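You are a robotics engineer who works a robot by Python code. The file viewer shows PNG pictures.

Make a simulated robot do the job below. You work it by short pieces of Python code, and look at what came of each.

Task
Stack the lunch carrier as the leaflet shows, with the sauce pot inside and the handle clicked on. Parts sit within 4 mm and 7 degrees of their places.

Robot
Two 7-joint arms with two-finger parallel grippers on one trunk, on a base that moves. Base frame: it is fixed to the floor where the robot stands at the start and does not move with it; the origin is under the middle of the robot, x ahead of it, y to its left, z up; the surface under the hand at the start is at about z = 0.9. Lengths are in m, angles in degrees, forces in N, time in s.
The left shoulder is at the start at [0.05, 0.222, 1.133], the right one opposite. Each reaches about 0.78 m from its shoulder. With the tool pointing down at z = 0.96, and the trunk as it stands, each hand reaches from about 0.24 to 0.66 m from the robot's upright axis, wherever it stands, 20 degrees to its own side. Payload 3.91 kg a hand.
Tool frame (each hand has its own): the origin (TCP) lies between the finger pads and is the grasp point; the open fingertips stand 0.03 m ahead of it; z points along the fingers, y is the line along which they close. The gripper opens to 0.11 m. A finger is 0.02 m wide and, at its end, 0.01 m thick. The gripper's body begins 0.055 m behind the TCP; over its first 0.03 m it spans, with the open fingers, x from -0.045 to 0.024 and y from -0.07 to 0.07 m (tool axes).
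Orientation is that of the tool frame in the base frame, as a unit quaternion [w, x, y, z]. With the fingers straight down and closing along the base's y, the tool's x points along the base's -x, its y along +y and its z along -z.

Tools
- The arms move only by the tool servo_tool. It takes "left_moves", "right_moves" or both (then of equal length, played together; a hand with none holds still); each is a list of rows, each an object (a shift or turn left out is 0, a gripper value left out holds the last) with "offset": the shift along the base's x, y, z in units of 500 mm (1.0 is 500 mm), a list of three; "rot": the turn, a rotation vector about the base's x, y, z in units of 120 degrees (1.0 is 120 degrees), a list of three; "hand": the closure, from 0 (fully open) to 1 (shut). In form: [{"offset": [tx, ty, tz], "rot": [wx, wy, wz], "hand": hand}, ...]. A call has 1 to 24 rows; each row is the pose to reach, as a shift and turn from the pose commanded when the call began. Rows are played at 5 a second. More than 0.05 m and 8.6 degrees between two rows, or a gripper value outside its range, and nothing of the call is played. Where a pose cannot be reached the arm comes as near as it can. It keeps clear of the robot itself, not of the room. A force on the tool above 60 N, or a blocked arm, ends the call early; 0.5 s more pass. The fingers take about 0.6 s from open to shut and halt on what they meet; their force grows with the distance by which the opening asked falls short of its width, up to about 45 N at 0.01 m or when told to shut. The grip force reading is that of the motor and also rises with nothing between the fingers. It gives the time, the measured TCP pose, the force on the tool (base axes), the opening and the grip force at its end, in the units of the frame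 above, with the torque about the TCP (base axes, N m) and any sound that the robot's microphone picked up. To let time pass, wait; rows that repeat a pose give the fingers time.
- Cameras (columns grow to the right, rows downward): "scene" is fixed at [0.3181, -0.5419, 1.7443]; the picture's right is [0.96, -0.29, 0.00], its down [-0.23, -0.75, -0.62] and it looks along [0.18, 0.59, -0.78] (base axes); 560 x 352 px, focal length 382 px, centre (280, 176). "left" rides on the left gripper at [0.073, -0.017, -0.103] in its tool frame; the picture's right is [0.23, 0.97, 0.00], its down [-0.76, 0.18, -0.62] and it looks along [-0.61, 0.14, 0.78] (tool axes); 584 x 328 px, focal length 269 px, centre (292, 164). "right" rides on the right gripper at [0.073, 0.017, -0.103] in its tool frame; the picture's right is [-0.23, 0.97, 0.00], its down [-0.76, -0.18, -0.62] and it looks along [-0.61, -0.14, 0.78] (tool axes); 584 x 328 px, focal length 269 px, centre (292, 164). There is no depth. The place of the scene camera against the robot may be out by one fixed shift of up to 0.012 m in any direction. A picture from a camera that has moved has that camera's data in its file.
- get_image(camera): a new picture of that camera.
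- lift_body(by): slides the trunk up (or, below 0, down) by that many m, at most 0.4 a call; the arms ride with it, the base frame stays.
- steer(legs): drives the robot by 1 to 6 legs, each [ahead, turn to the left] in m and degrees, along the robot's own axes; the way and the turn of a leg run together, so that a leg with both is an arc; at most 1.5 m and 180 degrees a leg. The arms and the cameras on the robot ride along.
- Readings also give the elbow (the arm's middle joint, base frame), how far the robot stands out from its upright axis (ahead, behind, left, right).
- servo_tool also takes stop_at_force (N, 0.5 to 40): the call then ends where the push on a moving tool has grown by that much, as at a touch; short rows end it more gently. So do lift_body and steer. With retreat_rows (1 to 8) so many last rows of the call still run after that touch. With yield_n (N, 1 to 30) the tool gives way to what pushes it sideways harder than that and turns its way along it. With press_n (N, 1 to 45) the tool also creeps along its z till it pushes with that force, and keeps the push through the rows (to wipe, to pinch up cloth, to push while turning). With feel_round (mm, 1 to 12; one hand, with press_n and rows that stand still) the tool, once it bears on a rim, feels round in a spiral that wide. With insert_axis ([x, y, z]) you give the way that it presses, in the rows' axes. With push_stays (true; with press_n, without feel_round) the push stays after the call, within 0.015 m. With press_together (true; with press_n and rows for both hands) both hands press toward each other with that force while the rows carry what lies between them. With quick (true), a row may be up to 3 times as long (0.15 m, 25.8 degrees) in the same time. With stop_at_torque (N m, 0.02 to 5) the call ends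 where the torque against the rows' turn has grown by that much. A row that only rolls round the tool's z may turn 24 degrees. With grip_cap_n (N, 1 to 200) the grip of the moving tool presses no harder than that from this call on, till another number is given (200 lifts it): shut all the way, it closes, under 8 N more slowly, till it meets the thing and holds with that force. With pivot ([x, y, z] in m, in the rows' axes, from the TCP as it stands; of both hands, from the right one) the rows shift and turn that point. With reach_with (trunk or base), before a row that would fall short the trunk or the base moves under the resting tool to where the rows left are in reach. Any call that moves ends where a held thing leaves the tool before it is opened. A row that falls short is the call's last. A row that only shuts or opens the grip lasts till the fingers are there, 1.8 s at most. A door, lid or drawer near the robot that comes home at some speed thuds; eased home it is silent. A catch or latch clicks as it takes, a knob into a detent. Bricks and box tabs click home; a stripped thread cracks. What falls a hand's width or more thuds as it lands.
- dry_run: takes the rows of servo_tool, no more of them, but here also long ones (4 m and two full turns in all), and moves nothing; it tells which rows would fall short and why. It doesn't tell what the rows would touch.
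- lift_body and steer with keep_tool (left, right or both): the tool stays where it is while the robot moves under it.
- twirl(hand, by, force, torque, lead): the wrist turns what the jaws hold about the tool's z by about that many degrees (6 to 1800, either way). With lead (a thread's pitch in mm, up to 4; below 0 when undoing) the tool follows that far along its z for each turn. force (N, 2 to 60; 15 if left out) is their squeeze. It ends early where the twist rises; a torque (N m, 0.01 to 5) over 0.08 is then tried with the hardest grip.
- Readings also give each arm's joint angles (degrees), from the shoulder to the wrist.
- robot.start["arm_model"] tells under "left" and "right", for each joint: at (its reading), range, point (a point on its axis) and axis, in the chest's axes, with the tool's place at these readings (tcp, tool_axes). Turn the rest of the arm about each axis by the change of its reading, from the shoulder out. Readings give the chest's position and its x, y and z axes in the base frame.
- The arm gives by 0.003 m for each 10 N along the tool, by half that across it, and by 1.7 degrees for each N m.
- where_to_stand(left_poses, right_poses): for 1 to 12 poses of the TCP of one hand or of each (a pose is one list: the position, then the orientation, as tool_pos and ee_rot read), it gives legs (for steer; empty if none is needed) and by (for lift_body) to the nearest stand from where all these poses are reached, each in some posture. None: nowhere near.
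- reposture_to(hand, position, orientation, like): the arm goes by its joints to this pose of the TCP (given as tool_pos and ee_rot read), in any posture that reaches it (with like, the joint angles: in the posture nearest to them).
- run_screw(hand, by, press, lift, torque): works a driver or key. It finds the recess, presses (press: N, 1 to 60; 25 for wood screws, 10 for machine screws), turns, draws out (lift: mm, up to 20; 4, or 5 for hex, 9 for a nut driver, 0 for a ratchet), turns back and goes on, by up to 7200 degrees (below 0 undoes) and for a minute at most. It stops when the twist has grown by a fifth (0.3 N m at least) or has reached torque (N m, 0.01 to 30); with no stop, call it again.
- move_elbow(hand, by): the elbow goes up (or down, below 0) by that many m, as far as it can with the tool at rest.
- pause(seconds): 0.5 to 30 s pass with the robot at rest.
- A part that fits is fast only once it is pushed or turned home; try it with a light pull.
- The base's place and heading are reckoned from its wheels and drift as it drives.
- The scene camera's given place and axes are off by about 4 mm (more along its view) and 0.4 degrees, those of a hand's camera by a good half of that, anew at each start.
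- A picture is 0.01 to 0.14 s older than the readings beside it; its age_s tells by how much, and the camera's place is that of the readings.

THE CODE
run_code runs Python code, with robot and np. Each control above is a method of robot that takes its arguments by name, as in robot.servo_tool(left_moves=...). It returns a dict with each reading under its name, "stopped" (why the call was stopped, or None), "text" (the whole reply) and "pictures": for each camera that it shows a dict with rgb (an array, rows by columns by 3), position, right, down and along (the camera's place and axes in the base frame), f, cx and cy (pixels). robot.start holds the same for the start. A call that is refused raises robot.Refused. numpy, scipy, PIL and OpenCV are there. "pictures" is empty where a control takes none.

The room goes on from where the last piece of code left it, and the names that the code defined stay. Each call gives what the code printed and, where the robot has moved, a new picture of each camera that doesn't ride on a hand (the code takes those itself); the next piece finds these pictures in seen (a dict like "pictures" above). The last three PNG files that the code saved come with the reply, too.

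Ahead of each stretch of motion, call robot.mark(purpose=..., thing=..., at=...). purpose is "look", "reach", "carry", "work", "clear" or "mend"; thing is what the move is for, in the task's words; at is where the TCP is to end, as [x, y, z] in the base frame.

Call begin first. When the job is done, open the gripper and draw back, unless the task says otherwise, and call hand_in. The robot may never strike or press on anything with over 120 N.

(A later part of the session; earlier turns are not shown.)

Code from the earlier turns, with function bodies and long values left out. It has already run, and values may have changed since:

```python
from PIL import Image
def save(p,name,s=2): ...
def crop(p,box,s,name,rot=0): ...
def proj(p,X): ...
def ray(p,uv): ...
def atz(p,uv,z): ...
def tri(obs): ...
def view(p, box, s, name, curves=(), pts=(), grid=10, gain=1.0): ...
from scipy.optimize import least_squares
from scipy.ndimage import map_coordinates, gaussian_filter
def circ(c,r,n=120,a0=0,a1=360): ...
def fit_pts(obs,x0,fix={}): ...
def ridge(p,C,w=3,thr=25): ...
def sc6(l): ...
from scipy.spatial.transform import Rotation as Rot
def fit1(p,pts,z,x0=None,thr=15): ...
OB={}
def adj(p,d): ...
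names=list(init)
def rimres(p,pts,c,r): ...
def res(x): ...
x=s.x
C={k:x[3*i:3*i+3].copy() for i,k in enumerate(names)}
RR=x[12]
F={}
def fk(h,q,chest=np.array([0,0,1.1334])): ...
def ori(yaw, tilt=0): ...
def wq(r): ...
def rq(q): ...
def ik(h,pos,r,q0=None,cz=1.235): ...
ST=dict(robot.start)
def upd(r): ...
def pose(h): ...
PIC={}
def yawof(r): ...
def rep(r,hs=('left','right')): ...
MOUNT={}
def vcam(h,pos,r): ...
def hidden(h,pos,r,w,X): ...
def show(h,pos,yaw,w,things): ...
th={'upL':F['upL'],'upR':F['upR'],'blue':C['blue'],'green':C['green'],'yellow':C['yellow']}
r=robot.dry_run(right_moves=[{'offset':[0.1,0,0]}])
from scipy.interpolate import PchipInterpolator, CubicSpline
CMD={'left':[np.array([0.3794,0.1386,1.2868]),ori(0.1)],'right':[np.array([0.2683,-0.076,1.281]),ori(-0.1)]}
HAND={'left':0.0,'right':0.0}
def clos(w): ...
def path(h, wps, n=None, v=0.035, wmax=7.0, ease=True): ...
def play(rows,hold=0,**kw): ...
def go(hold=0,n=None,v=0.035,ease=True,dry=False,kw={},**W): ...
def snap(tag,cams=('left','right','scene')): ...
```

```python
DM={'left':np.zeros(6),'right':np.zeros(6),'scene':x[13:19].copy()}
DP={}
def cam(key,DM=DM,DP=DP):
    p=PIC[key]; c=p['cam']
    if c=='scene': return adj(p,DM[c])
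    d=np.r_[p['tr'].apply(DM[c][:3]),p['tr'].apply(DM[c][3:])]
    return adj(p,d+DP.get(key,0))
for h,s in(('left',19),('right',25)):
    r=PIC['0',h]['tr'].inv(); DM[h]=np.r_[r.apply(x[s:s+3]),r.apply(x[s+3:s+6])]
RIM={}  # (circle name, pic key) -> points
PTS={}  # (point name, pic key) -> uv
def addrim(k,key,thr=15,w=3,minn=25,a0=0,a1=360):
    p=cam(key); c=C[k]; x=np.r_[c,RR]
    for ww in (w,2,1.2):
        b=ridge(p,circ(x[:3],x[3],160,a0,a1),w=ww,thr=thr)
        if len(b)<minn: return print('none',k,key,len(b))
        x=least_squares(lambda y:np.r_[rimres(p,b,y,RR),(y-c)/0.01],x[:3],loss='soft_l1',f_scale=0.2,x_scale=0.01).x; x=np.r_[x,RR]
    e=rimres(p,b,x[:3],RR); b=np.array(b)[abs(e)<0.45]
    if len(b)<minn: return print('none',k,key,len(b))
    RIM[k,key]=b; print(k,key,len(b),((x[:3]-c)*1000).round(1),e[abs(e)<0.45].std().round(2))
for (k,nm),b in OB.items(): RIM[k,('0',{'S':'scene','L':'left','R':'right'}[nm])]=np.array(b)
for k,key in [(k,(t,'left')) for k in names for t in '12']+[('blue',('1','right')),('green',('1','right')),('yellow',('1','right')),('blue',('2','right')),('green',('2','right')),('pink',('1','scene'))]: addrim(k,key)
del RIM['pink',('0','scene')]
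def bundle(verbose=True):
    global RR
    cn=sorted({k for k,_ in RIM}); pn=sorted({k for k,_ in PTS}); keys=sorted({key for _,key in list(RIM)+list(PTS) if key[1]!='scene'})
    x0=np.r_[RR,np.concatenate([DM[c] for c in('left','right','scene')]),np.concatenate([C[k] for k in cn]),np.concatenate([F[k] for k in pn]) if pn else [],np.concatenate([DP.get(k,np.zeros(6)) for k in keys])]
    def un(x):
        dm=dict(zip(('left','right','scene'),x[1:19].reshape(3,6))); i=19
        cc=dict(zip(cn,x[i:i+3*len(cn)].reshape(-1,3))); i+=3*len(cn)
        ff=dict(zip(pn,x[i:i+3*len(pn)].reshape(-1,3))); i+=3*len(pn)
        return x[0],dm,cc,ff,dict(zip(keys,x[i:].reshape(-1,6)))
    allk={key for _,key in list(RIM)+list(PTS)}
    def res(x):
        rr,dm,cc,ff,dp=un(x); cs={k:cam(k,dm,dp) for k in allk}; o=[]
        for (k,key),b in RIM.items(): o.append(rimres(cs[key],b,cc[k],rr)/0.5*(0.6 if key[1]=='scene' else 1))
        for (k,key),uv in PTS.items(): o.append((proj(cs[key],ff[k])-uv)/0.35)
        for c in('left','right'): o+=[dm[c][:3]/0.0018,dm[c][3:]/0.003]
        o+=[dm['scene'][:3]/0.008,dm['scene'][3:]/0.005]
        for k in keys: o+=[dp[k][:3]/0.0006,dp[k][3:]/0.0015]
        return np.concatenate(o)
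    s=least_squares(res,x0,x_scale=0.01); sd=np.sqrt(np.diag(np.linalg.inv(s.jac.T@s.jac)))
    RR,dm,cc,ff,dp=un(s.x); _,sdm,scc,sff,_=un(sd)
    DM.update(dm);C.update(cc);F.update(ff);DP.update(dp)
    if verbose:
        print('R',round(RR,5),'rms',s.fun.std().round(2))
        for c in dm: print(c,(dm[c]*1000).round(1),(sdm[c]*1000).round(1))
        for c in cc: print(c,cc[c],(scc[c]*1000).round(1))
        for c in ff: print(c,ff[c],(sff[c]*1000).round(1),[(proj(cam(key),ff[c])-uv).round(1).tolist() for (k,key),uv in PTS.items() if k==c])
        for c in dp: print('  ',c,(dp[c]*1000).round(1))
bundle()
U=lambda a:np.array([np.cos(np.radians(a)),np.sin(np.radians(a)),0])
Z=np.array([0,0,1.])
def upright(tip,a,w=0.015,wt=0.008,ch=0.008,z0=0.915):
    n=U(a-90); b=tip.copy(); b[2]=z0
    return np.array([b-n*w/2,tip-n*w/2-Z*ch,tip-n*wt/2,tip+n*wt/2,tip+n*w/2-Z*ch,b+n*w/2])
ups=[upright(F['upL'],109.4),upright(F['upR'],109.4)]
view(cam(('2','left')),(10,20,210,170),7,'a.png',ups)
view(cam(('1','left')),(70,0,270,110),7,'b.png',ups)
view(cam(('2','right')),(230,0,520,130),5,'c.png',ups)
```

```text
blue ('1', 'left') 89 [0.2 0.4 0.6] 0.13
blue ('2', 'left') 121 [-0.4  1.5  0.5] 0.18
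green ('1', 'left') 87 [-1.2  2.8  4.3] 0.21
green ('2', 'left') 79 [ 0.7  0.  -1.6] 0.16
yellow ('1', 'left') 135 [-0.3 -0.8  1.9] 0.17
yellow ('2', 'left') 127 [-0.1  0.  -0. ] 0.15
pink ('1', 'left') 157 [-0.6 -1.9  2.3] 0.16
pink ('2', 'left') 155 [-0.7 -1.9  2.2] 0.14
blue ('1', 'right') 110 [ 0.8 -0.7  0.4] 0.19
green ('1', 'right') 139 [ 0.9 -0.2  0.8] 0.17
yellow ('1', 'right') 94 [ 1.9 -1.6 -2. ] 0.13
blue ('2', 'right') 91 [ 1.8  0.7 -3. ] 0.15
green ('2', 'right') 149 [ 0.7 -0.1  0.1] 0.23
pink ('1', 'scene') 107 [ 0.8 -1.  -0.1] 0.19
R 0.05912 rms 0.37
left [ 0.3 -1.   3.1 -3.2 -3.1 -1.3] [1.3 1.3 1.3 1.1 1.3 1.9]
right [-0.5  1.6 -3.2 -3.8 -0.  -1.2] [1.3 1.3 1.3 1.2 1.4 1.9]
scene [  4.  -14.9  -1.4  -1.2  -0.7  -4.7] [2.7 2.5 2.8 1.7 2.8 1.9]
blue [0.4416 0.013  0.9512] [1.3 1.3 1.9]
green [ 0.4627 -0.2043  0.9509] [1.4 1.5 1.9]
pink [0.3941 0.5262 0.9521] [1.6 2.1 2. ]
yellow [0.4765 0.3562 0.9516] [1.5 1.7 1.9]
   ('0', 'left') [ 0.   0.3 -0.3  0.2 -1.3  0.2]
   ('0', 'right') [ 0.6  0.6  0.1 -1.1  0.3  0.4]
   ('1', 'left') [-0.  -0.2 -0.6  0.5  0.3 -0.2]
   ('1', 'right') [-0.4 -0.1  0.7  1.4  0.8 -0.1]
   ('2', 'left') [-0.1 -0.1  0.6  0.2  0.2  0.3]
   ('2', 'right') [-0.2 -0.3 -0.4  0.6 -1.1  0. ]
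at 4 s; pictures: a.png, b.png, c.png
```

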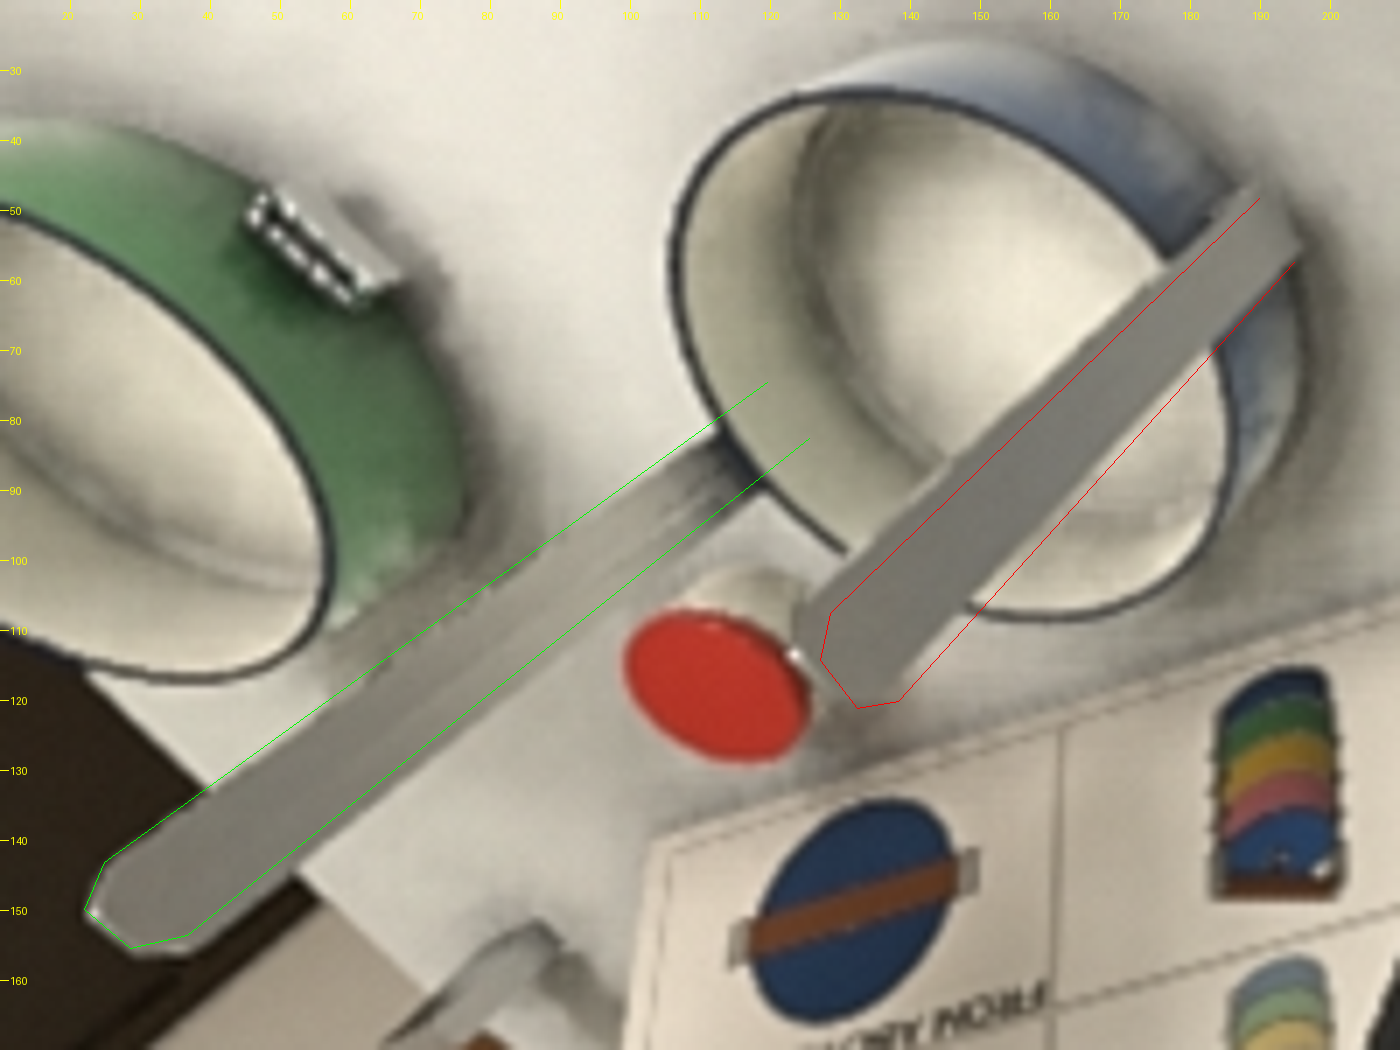

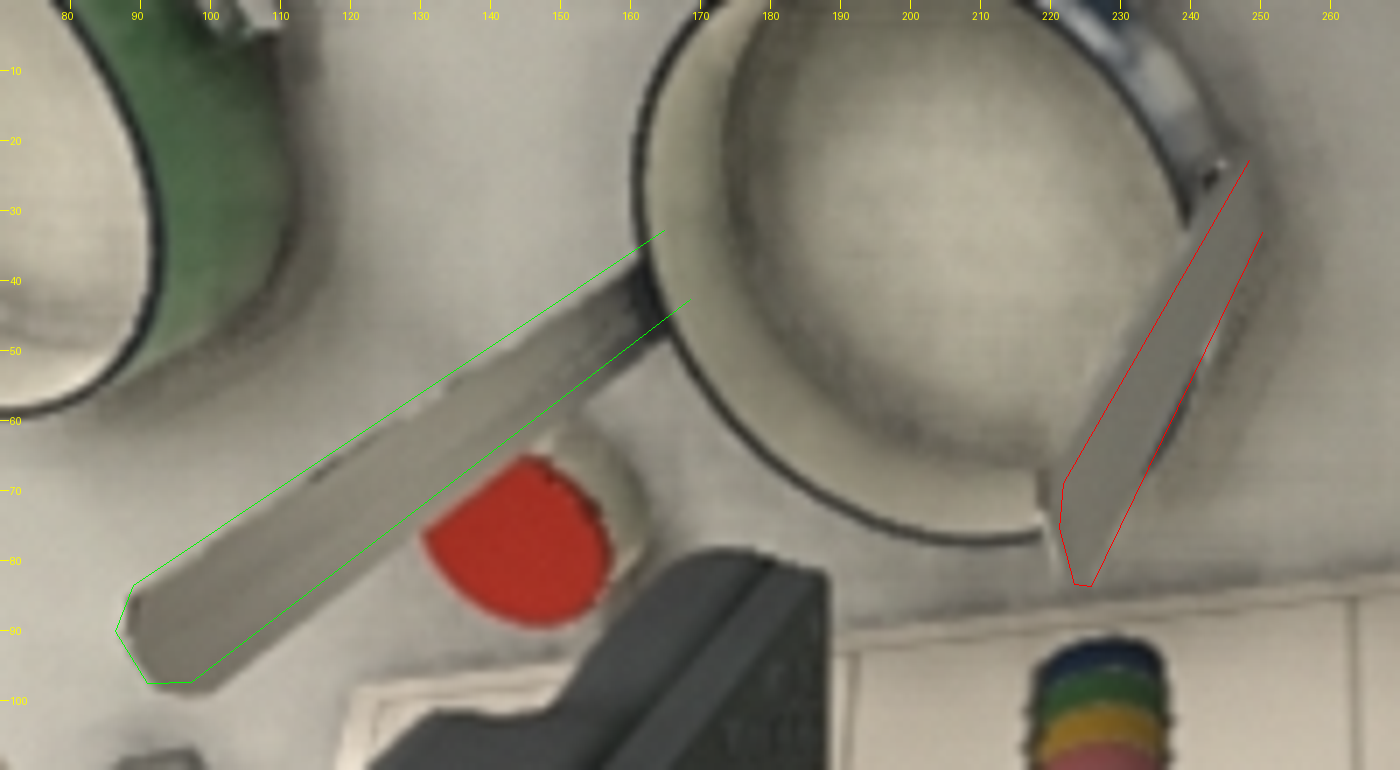

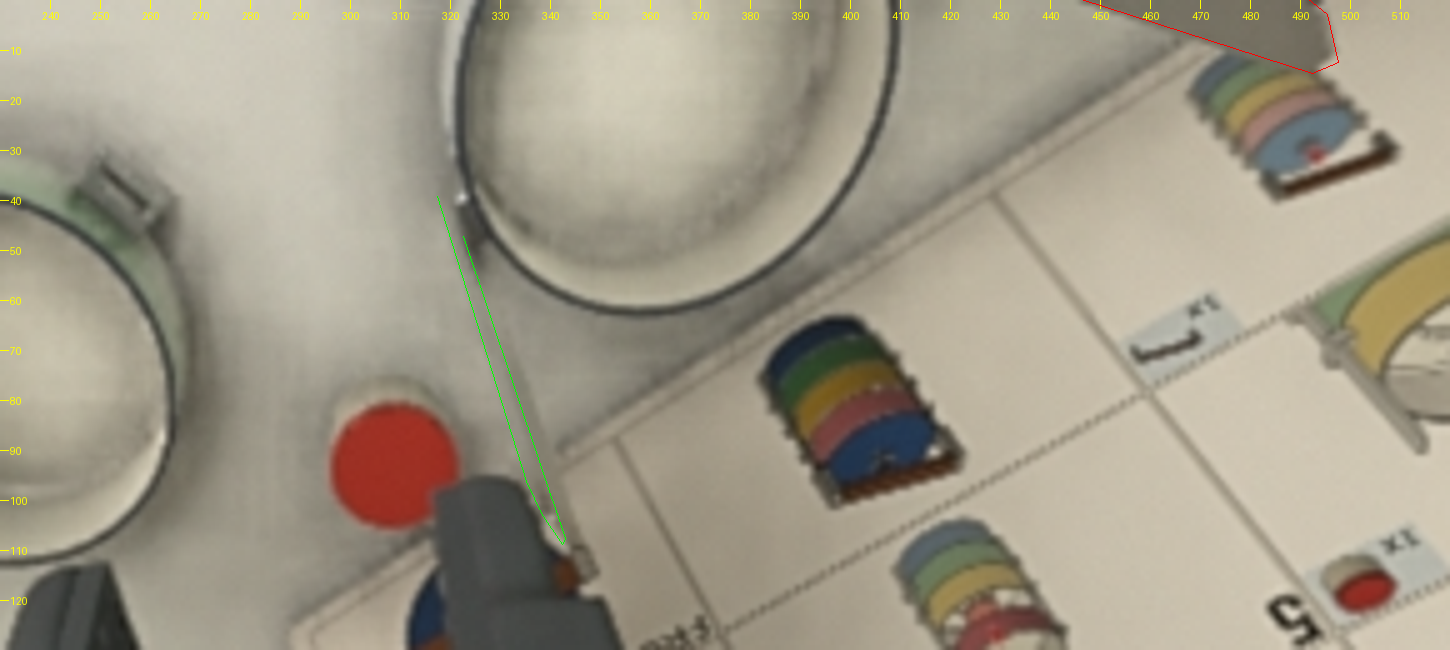

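```python
def box_lines(c,a,ru,rn,z0,z1):
    u=U(a);n=U(a-90); q=[c*np.array([1,1,0])+u*i+n*j for i,j in[(ru[0],-rn),(ru[1],-rn),(ru[1],rn),(ru[0],rn),(ru[0],-rn)]]
    return [np.array([p+Z*z1 for p in q]),np.array([p+Z*z0 for p in q])]
def up_lines(c,a,rho=0.0665,t=0.003,w=0.016,wt=0.008,ch=0.008,zt=1.131,z0=0.915):
    o=[]
    for s in(1,-1):
        for dr in(-t/2,t/2):
            tip=c+s*U(a)*(rho+dr); tip[2]=zt; o.append(upright(tip,a,w,wt,ch,z0))
    return o
def ear_lines(c,a,zt=-0.031,zb=-0.039,ro=0.0725,hw=0.0125):
    o=[]
    for aa in(a,a+180): o+=box_lines(c,aa,(0.06,ro),hw,c[2]+zb,c[2]+zt)
    return o
def multi(items,name,s=8,half=(45,35),cols=3,gain=1.0):
    ims=[]
    for key,X,curves in items:
        p=cam(key) if isinstance(key,tuple) else key; uv=proj(p,X).round().astype(int)
        view(p,(uv[0]-half[0],uv[1]-half[1],uv[0]+half[0],uv[1]+half[1]),s,'/tmp/t.png',curves,gain=gain); ims.append(Image.open('/tmp/t.png').copy())
    w,h=ims[0].size; rows=(len(ims)+cols-1)//cols; o=Image.new('RGB',(w*min(cols,len(ims)),h*rows))
    for i,im in enumerate(ims): o.paste(im,(w*(i%cols),h*(i//cols)))
    o.save(name)
A={'blue':109.4,'green':121.5,'yellow':190,'pink':251}
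e=ear_lines(C['green'],A['green']); X=C['green']+U(A['green'])*0.066-Z*0.035
multi([(('2','left'),X,e),(('2','right'),X,e),(('0','left'),X,e),(('0','right'),X,e),(('1','right'),X,e),(('1','scene'),C['green']-U(A['green'])*0.066-Z*0.035,e)],'a.png',s=14,half=(18,16))
ul=up_lines(C['blue'],109.4)
tl=C['blue']+U(109.4)*0.0665; tl[2]=1.122; tr_=C['blue']-U(109.4)*0.0665; tr_[2]=1.122
multi([(k,X,ul) for X in(tl,tr_) for k in[('0','left'),('1','left'),('2','left'),('2','right')]],'b.png',s=10,half=(20,20),cols=4)
# clearance model
def toolpts(h,w):
    g=lambda xs,ys,zs:np.array(np.meshgrid(xs,ys,zs)).reshape(3,-1).T
    ls=np.linspace; s=-1 if h=='left' else 1
    o={'body':g(ls(-0.045,0.024,8),ls(-0.07,0.07,15),ls(-0.055,-0.2,10)),
       'fing':np.vstack([g([-0.011,0.011],[k*w/2,k*(w/2+0.011)],ls(0,0.03,4)) for k in(1,-1)]+[g([-0.013,0.013],[k*w/2,k*(w/2+0.02)],ls(-0.055,0,6)) for k in(1,-1)]),
       'cam':g(ls(0.05,0.1,6),ls(-0.022,0.022,5)+0.017*s,ls(-0.085,-0.15,6))}
    return o
def clear(h,pos,r,w):
    o={}
    for k,pts in toolpts(h,w).items():
        W=pos+r.apply(pts); d=W-C['blue']; u=d@U(A['blue']); n=d@U(A['blue']-90)
        du=np.maximum(abs(abs(u)-0.0665)-0.002,0); dn=np.maximum(abs(n)-0.008,0); dz=np.maximum(W[:,2]-1.131,0)
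        o[k+'-up']=np.sqrt(du**2+dn**2+dz**2).min()
        u=W@U(109.5); n=W@U(19.5); zz=W[:,2]-0.9
        sl=np.radians(32); along=(n-0.516)*np.sin(sl)+zz*np.cos(sl); nor=-(n-0.516)*np.cos(sl)+zz*np.sin(sl)
        o[k+'-leaf']=np.sqrt(np.maximum(np.maximum(u-0.08,-0.339-u),0)**2+np.maximum(nor,0)**2+np.maximum(along-0.31,0)**2).min()
        o[k+'-wall']=(0.71-n).min()
    return o
def chk(h,wps):
    rows=path(h,wps,n=60); p0,r0=CMD[h]; m={}
    for i,q in enumerate(rows):
        for k,v in clear(h,p0+np.array(q['offset'])*0.5,Rot.from_rotvec(np.radians(np.array(q['rot'])*120))*r0,0.11*(1-q['hand'])).items():
            if v<m.get(k,(9,))[0]: m[k]=(round(float(v),3),i)
    print({k:v for k,v in m.items() if v[0]<0.06})
phi=24.5; G=C['green']+U(phi)*0.0586; G[2]=0.946; print(G)
wps=[((0.49,-0.16,1.16),ori(-48),None),(G+Z*0.06,ori(phi-90),None),(G,ori(phi-90),None)]
chk('right',wps); go(right=wps,dry=True)
```

```text
[ 0.516 -0.18   0.946]
{'cam-up': (0.035, 43)}
15 every row is in reach
at 4 s; pictures: scene, a.png, t.png, b.png
```

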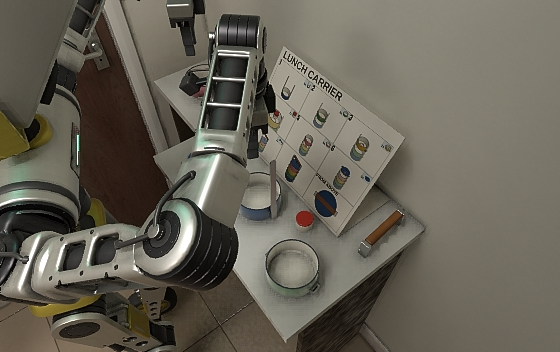

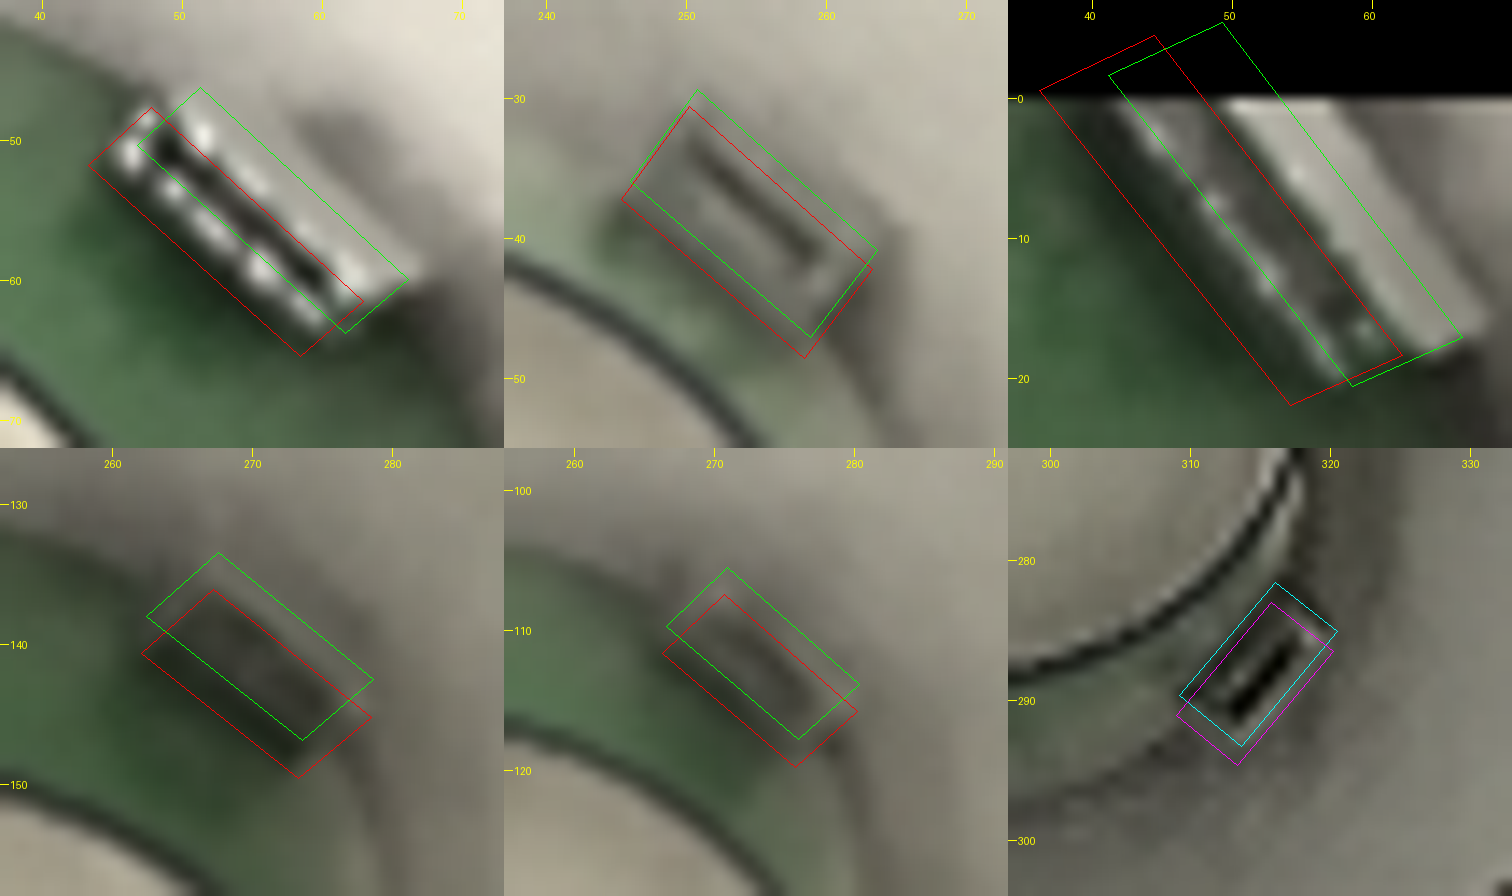

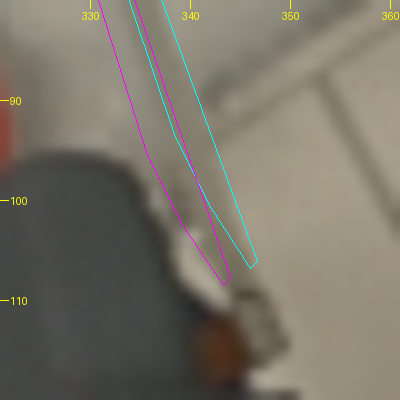

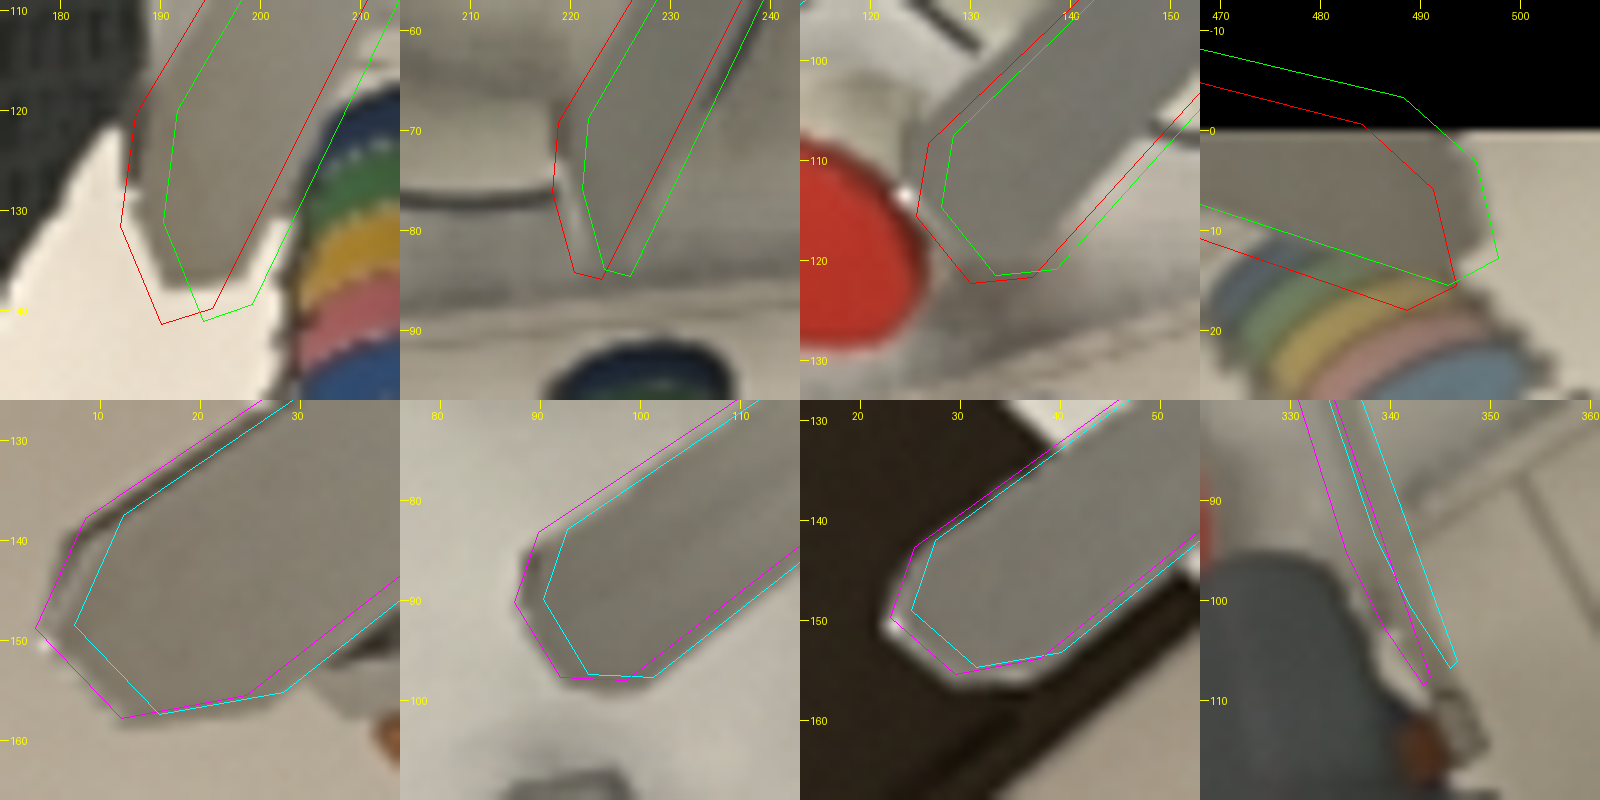

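```python
A['blue']=110.3
robot.mark(purpose='reach',thing='green tin',at=G.tolist())
go(right=wps)
snap('3'); save(PIC['3','right'],'r.png')
```

```text
t 7.1 stopped: None
right [ 0.5164 -0.1794  0.9463] [-65.25  -0.12   0.19] F [0.9, -0.4, 0.3] T [-0.03, 0.02, -0.04] w 0.035 g 0.1 q [91.4, 31.6, -111.5, 78.8, -84.4, 69.7, -68.8] el [0.3144, -0.364, 1.2376]
  | right joints allow a turn about the tool's z of: [240.0, -100.0]
  | chest position: [0.0011, 0.0008, 1.2336]
  cmd-meas right [-0.4 -0.6 -0.3] [-0.19  0.12 -0.25]
at 7 s; pictures: scene, r.png
```

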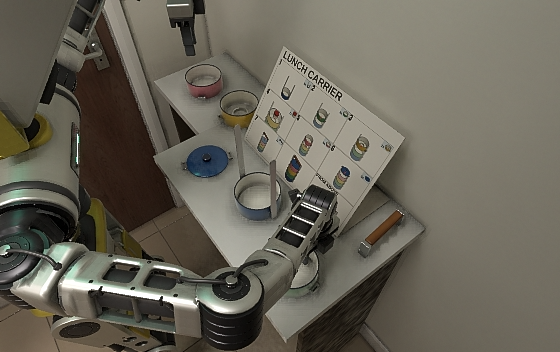

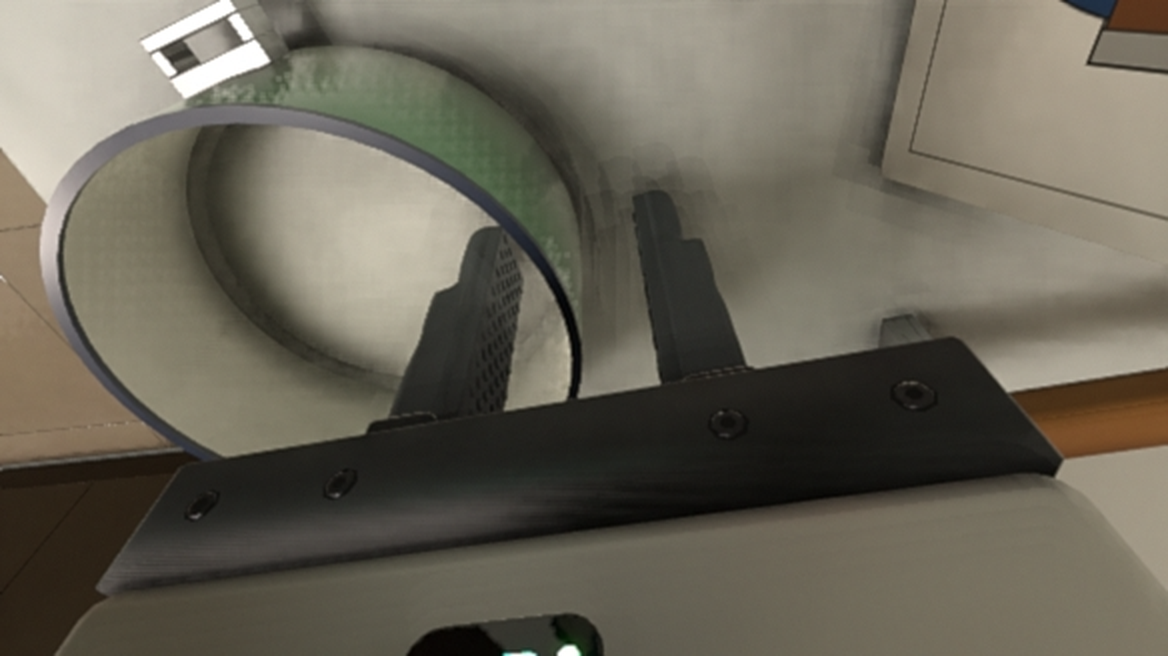

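```python
def multi(items,name,s=8,half=(45,35),cols=3,gain=1.0):
    import io
    ims=[]
    for key,X,curves in items:
        p=cam(key) if isinstance(key,tuple) else key; uv=proj(p,X).round().astype(int)
        view(p,(uv[0]-half[0],uv[1]-half[1],uv[0]+half[0],uv[1]+half[1]),s,'/tmp/t.bmp',curves,gain=gain); ims.append(Image.open('/tmp/t.bmp').copy())
    w,h=ims[0].size; rows=(len(ims)+cols-1)//cols; o=Image.new('RGB',(w*min(cols,len(ims)),h*rows))
    for i,im in enumerate(ims): o.paste(im,(w*(i%cols),h*(i//cols)))
    o.save(name)
p=cam(('3','right'))
view(p,(10,0,330,240),5,'a.png',[circ(C['green'],0.0575),circ(C['green'],0.0605)]+ear_lines(C['green'],121.5))
view(p,(60,0,150,60),16,'b.png')
```

```text
at 7 s; pictures: a.png, b.png
```

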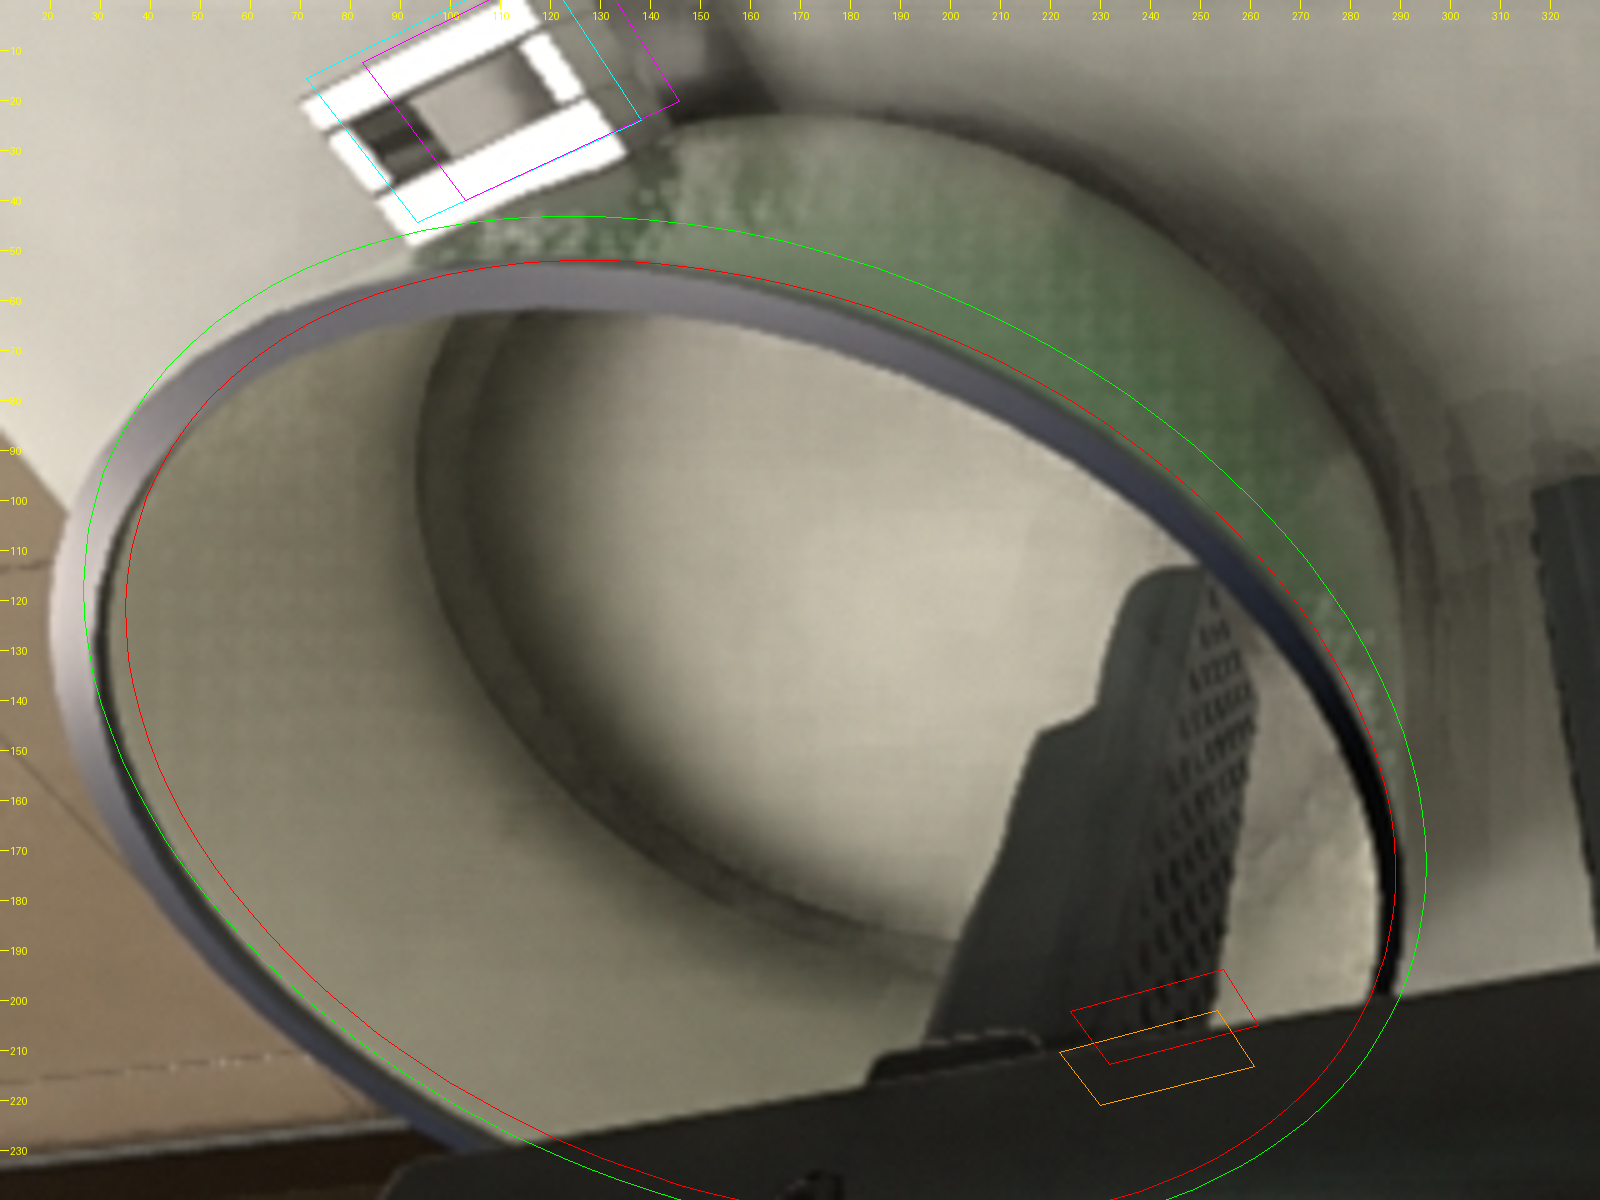

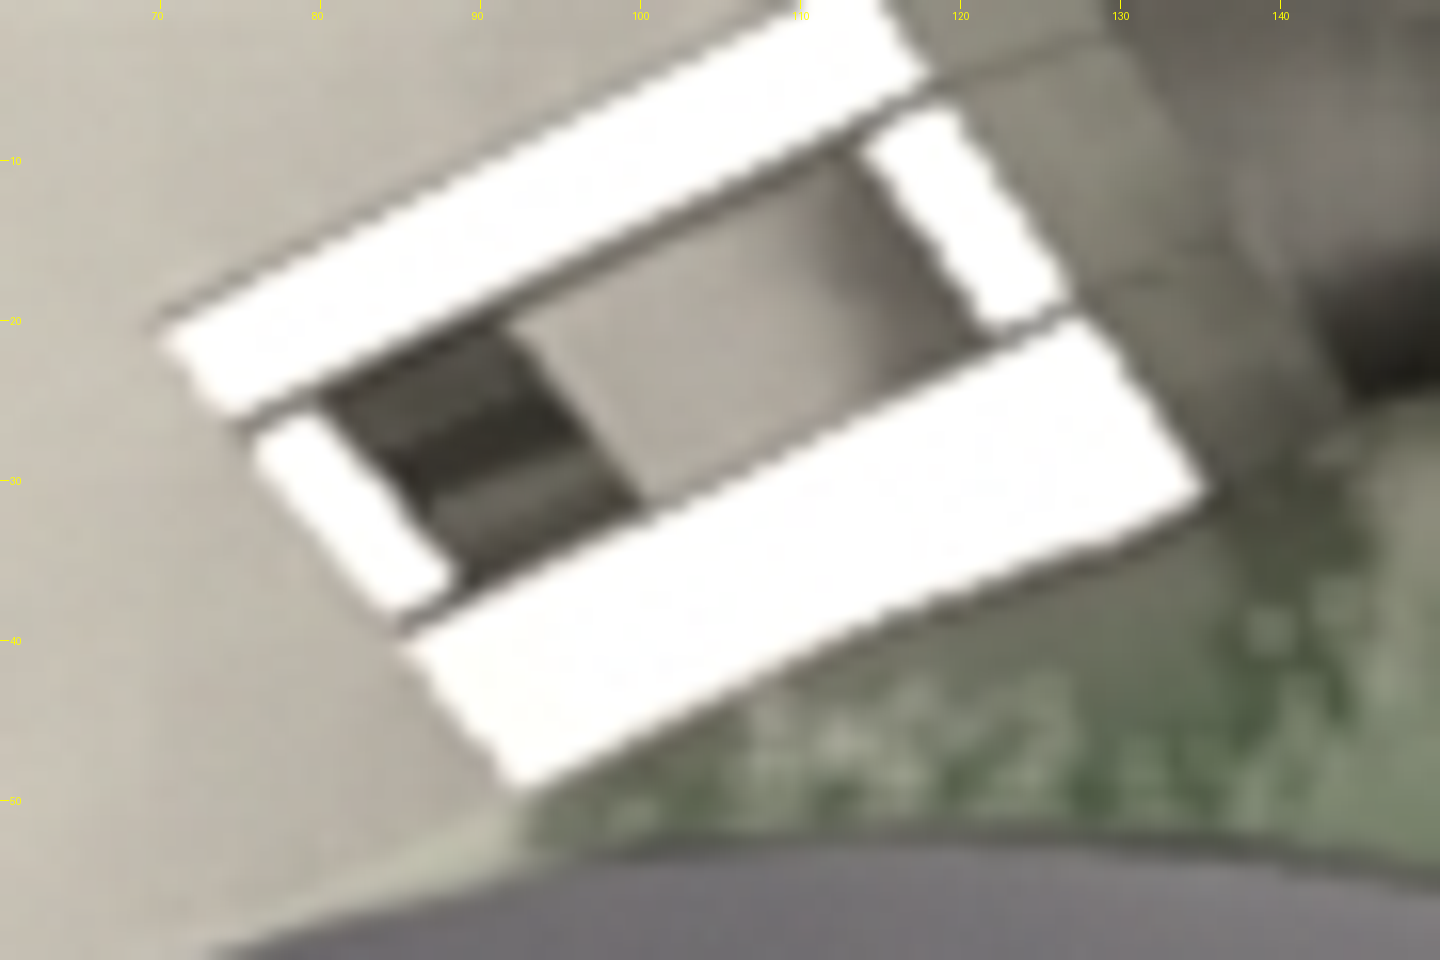

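```python
def band(p,c,ax=None,n=120,w=2.0,b=0.003,hh=0.0016,mask=None,thr=8):
    Rr=Rot.identity() if ax is None else ax
    mk=lambda r,dz:c+Rr.apply(circ(np.array([0,0,dz]),r,n,0,360-360/n))
    uv=proj(p,mk(RR,0)); t=np.roll(uv,-1,0)-np.roll(uv,1,0); t/=np.linalg.norm(t,axis=1)[:,None]; nn=np.stack([-t[:,1],t[:,0]],-1)
    offs=np.array([((proj(p,mk(RR+i*b/2,j*hh/2))-uv)*nn).sum(1) for i in(1,-1) for j in(1,-1)])
    g=gaussian_filter(p['rgb'].astype(float),(0.6,0.6,0)); out=[]; wid=[]
    for q,m,tt,lo,hi in zip(uv,nn,t,offs.min(0),offs.max(0)):
        if not(8<q[0]<576 and 8<q[1]<320): continue
        if mask is not None and mask(q): continue
        e=[]
        for s0,sg in((lo,-1),(hi,1)):
            s=s0+np.arange(-w,w+.01,0.1)
            f=lambda ss:np.mean([[map_coordinates(g[...,k],[q[1]+m[1]*ss+tt[1]*o-.5,q[0]+m[0]*ss+tt[0]*o-.5],order=1) for k in range(3)] for o in(-1,0,1)],0)
            d=(f(s+.5)-f(s-.5))[1]*sg; i=d.argmax()
            if d[i]>thr and 2<i<len(s)-3: k=slice(max(i-8,0),i+9); ww=np.clip(d[k]-d[i]*0.6,0,None); e.append((ww*s[k]).sum()/ww.sum())
        if len(e)==2: out.append(q+m*np.mean(e)); wid.append((e[1]-e[0])-(hi-lo))
    return np.array(out),np.array(wid)
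def bodymask(h):
    if h=='right': return lambda q:q[1]>232-(q[0]-92)*0.163-8
    return lambda q:q[1]>175+(q[0]-75)*0.157-8
def fitc(p,pts,c):
    s=least_squares(lambda y:rimres(p,pts,y,RR),c,loss='soft_l1',f_scale=0.3,x_scale=0.01); return s.x,rimres(p,pts,s.x,RR)
def closefit(p,c,pts=None,w0=3):
    if pts is not None: c,_=fitc(p,pts,c)
    for w in(w0,2,1.5):
        b,wd=band(p,c,w=w,mask=bodymask(p['cam'])); c,e=fitc(p,b,c)
    ok=abs(e)<0.6; print('n',len(b),ok.sum(),'rms',e[ok].std().round(2),'wid',np.median(wd).round(2))
    return c,b[ok]
c,b=closefit(p,C['green'],[(120,56.5),(200,72),(250,107),(288,180),(26,130),(50,187),(45,80),(90,220)]); print(c,c-C['green'])
RIM['green',('3','right')]=b
addrim('pink',('3','scene')); 
bundle()
p=cam(('3','right'))
for z in(0.917,0.918,0.919,0.92):
    o=[]
    for uv in[(80,25),(113.3,8.7),(122,21.7),(89,37),(70,21),(92.5,49.8),(135.7,30.5)]:
        d=atz(p,uv,z)-C['green']; o.append((d@U(121.5)*1000,d@U(31.5)*1000))
    print(z,np.round(o,1).tolist())
```

```text
n 46 46 rms 0.17 wid 0.08
[ 0.461  -0.2073  0.9525] [-0.0016 -0.003   0.0016]
pink ('3', 'scene') 147 [ 0.2 -3.8  2.8] 0.18
R 0.05897 rms 0.37
left [ 1.7 -2.1  3.  -2.6 -3.  -0. ] [1.  1.  1.3 1.1 1.3 1.8]
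right [ 1.5  1.4 -3.  -3.1 -0.7  0.3] [0.7 0.8 1.3 1.1 1.3 1.8]
scene [  1.5 -13.7  -1.6  -2.1  -0.5  -5.9] [2.2 1.2 2.5 1.6 2.6 1.8]
blue [0.4394 0.0119 0.9524] [0.8 0.8 1.5]
green [ 0.4601 -0.2048  0.9523] [0.7 0.7 1.5]
pink [0.3927 0.524  0.9529] [1.4 1.6 1.6]
yellow [0.4747 0.3542 0.9525] [1.2 1.3 1.5]
   ('0', 'left') [-0.2  0.3 -0.2  0.1 -1.3  0.1]
   ('0', 'right') [ 0.8  0.5  0.3 -1.1 -0.1  0.3]
   ('1', 'left') [-0.2 -0.1 -0.6  0.6  0.5 -0.3]
   ('1', 'right') [-0.3 -0.2  0.7  1.5  0.7 -0.1]
   ('2', 'left') [ 0.1 -0.5  0.5 -0.   0.   0.2]
   ('2', 'right') [-0.3 -0.5 -0.2  0.3 -0.9 -0.2]
   ('3', 'right') [ 0.1  0.5 -0.4  0.1 -0.  -0. ]
0.917 [[70.1, -10.8], [70.1, 7.8], [64.7, 7.8], [64.8, -10.9], [72.9, -13.7], [59.9, -13.8], [59.7, 11.1]]
0.918 [[70.1, -10.1], [70.1, 8.4], [64.7, 8.4], [64.8, -10.2], [72.8, -12.9], [59.9, -13.0], [59.7, 11.6]]
0.919 [[70.0, -9.4], [70.0, 9.0], [64.7, 9.0], [64.8, -9.5], [72.7, -12.2], [59.9, -12.3], [59.8, 12.2]]
0.92 [[69.9, -8.6], [70.0, 9.6], [64.7, 9.6], [64.8, -8.8], [72.6, -11.4], [59.9, -11.5], [59.8, 12.8]]
at 7 s; pictures: none, as the robot has not moved
```

```python
G=C['green']+U(24.5)*0.0586; G[2]=0.946
robot.mark(purpose='reach',thing='green tin',at=G.tolist())
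go(right=[(G,ori(-65.5),1.0)],n=4,hold=1)
snap('4',['right']); save(PIC['4','right'],'r.png')
p=cam(('4','right')); c,b=closefit(p,C['green'],w0=4); print(c,c-C['green'])
view(p,(10,0,330,240),5,'a.png',[circ(c,0.0575),circ(c,0.0605)])
```

```text
t 8.8 stopped: None
right [ 0.5147 -0.1807  0.9461] [-65.35  -0.06   0.1 ] F [-0.6, 0.0, 0.8] T [-0.06, 0.05, -0.08] w 0.0025 g 45.3 q [91.6, 32.0, -111.6, 79.6, -84.6, 69.8, -68.1] el [0.3112, -0.3631, 1.2325]
  | right joints allow a turn about the tool's z of: [240.0, -100.0]
  | chest position: [0.0012, 0.0008, 1.2336]
  cmd-meas right [-1.3  0.2 -0.1] [-0.1   0.06 -0.15]
n 44 43 rms 0.17 wid 0.01
[ 0.4585 -0.208   0.9533] [-0.0016 -0.0032  0.0009]
at 9 s; pictures: scene, r.png, a.png
```

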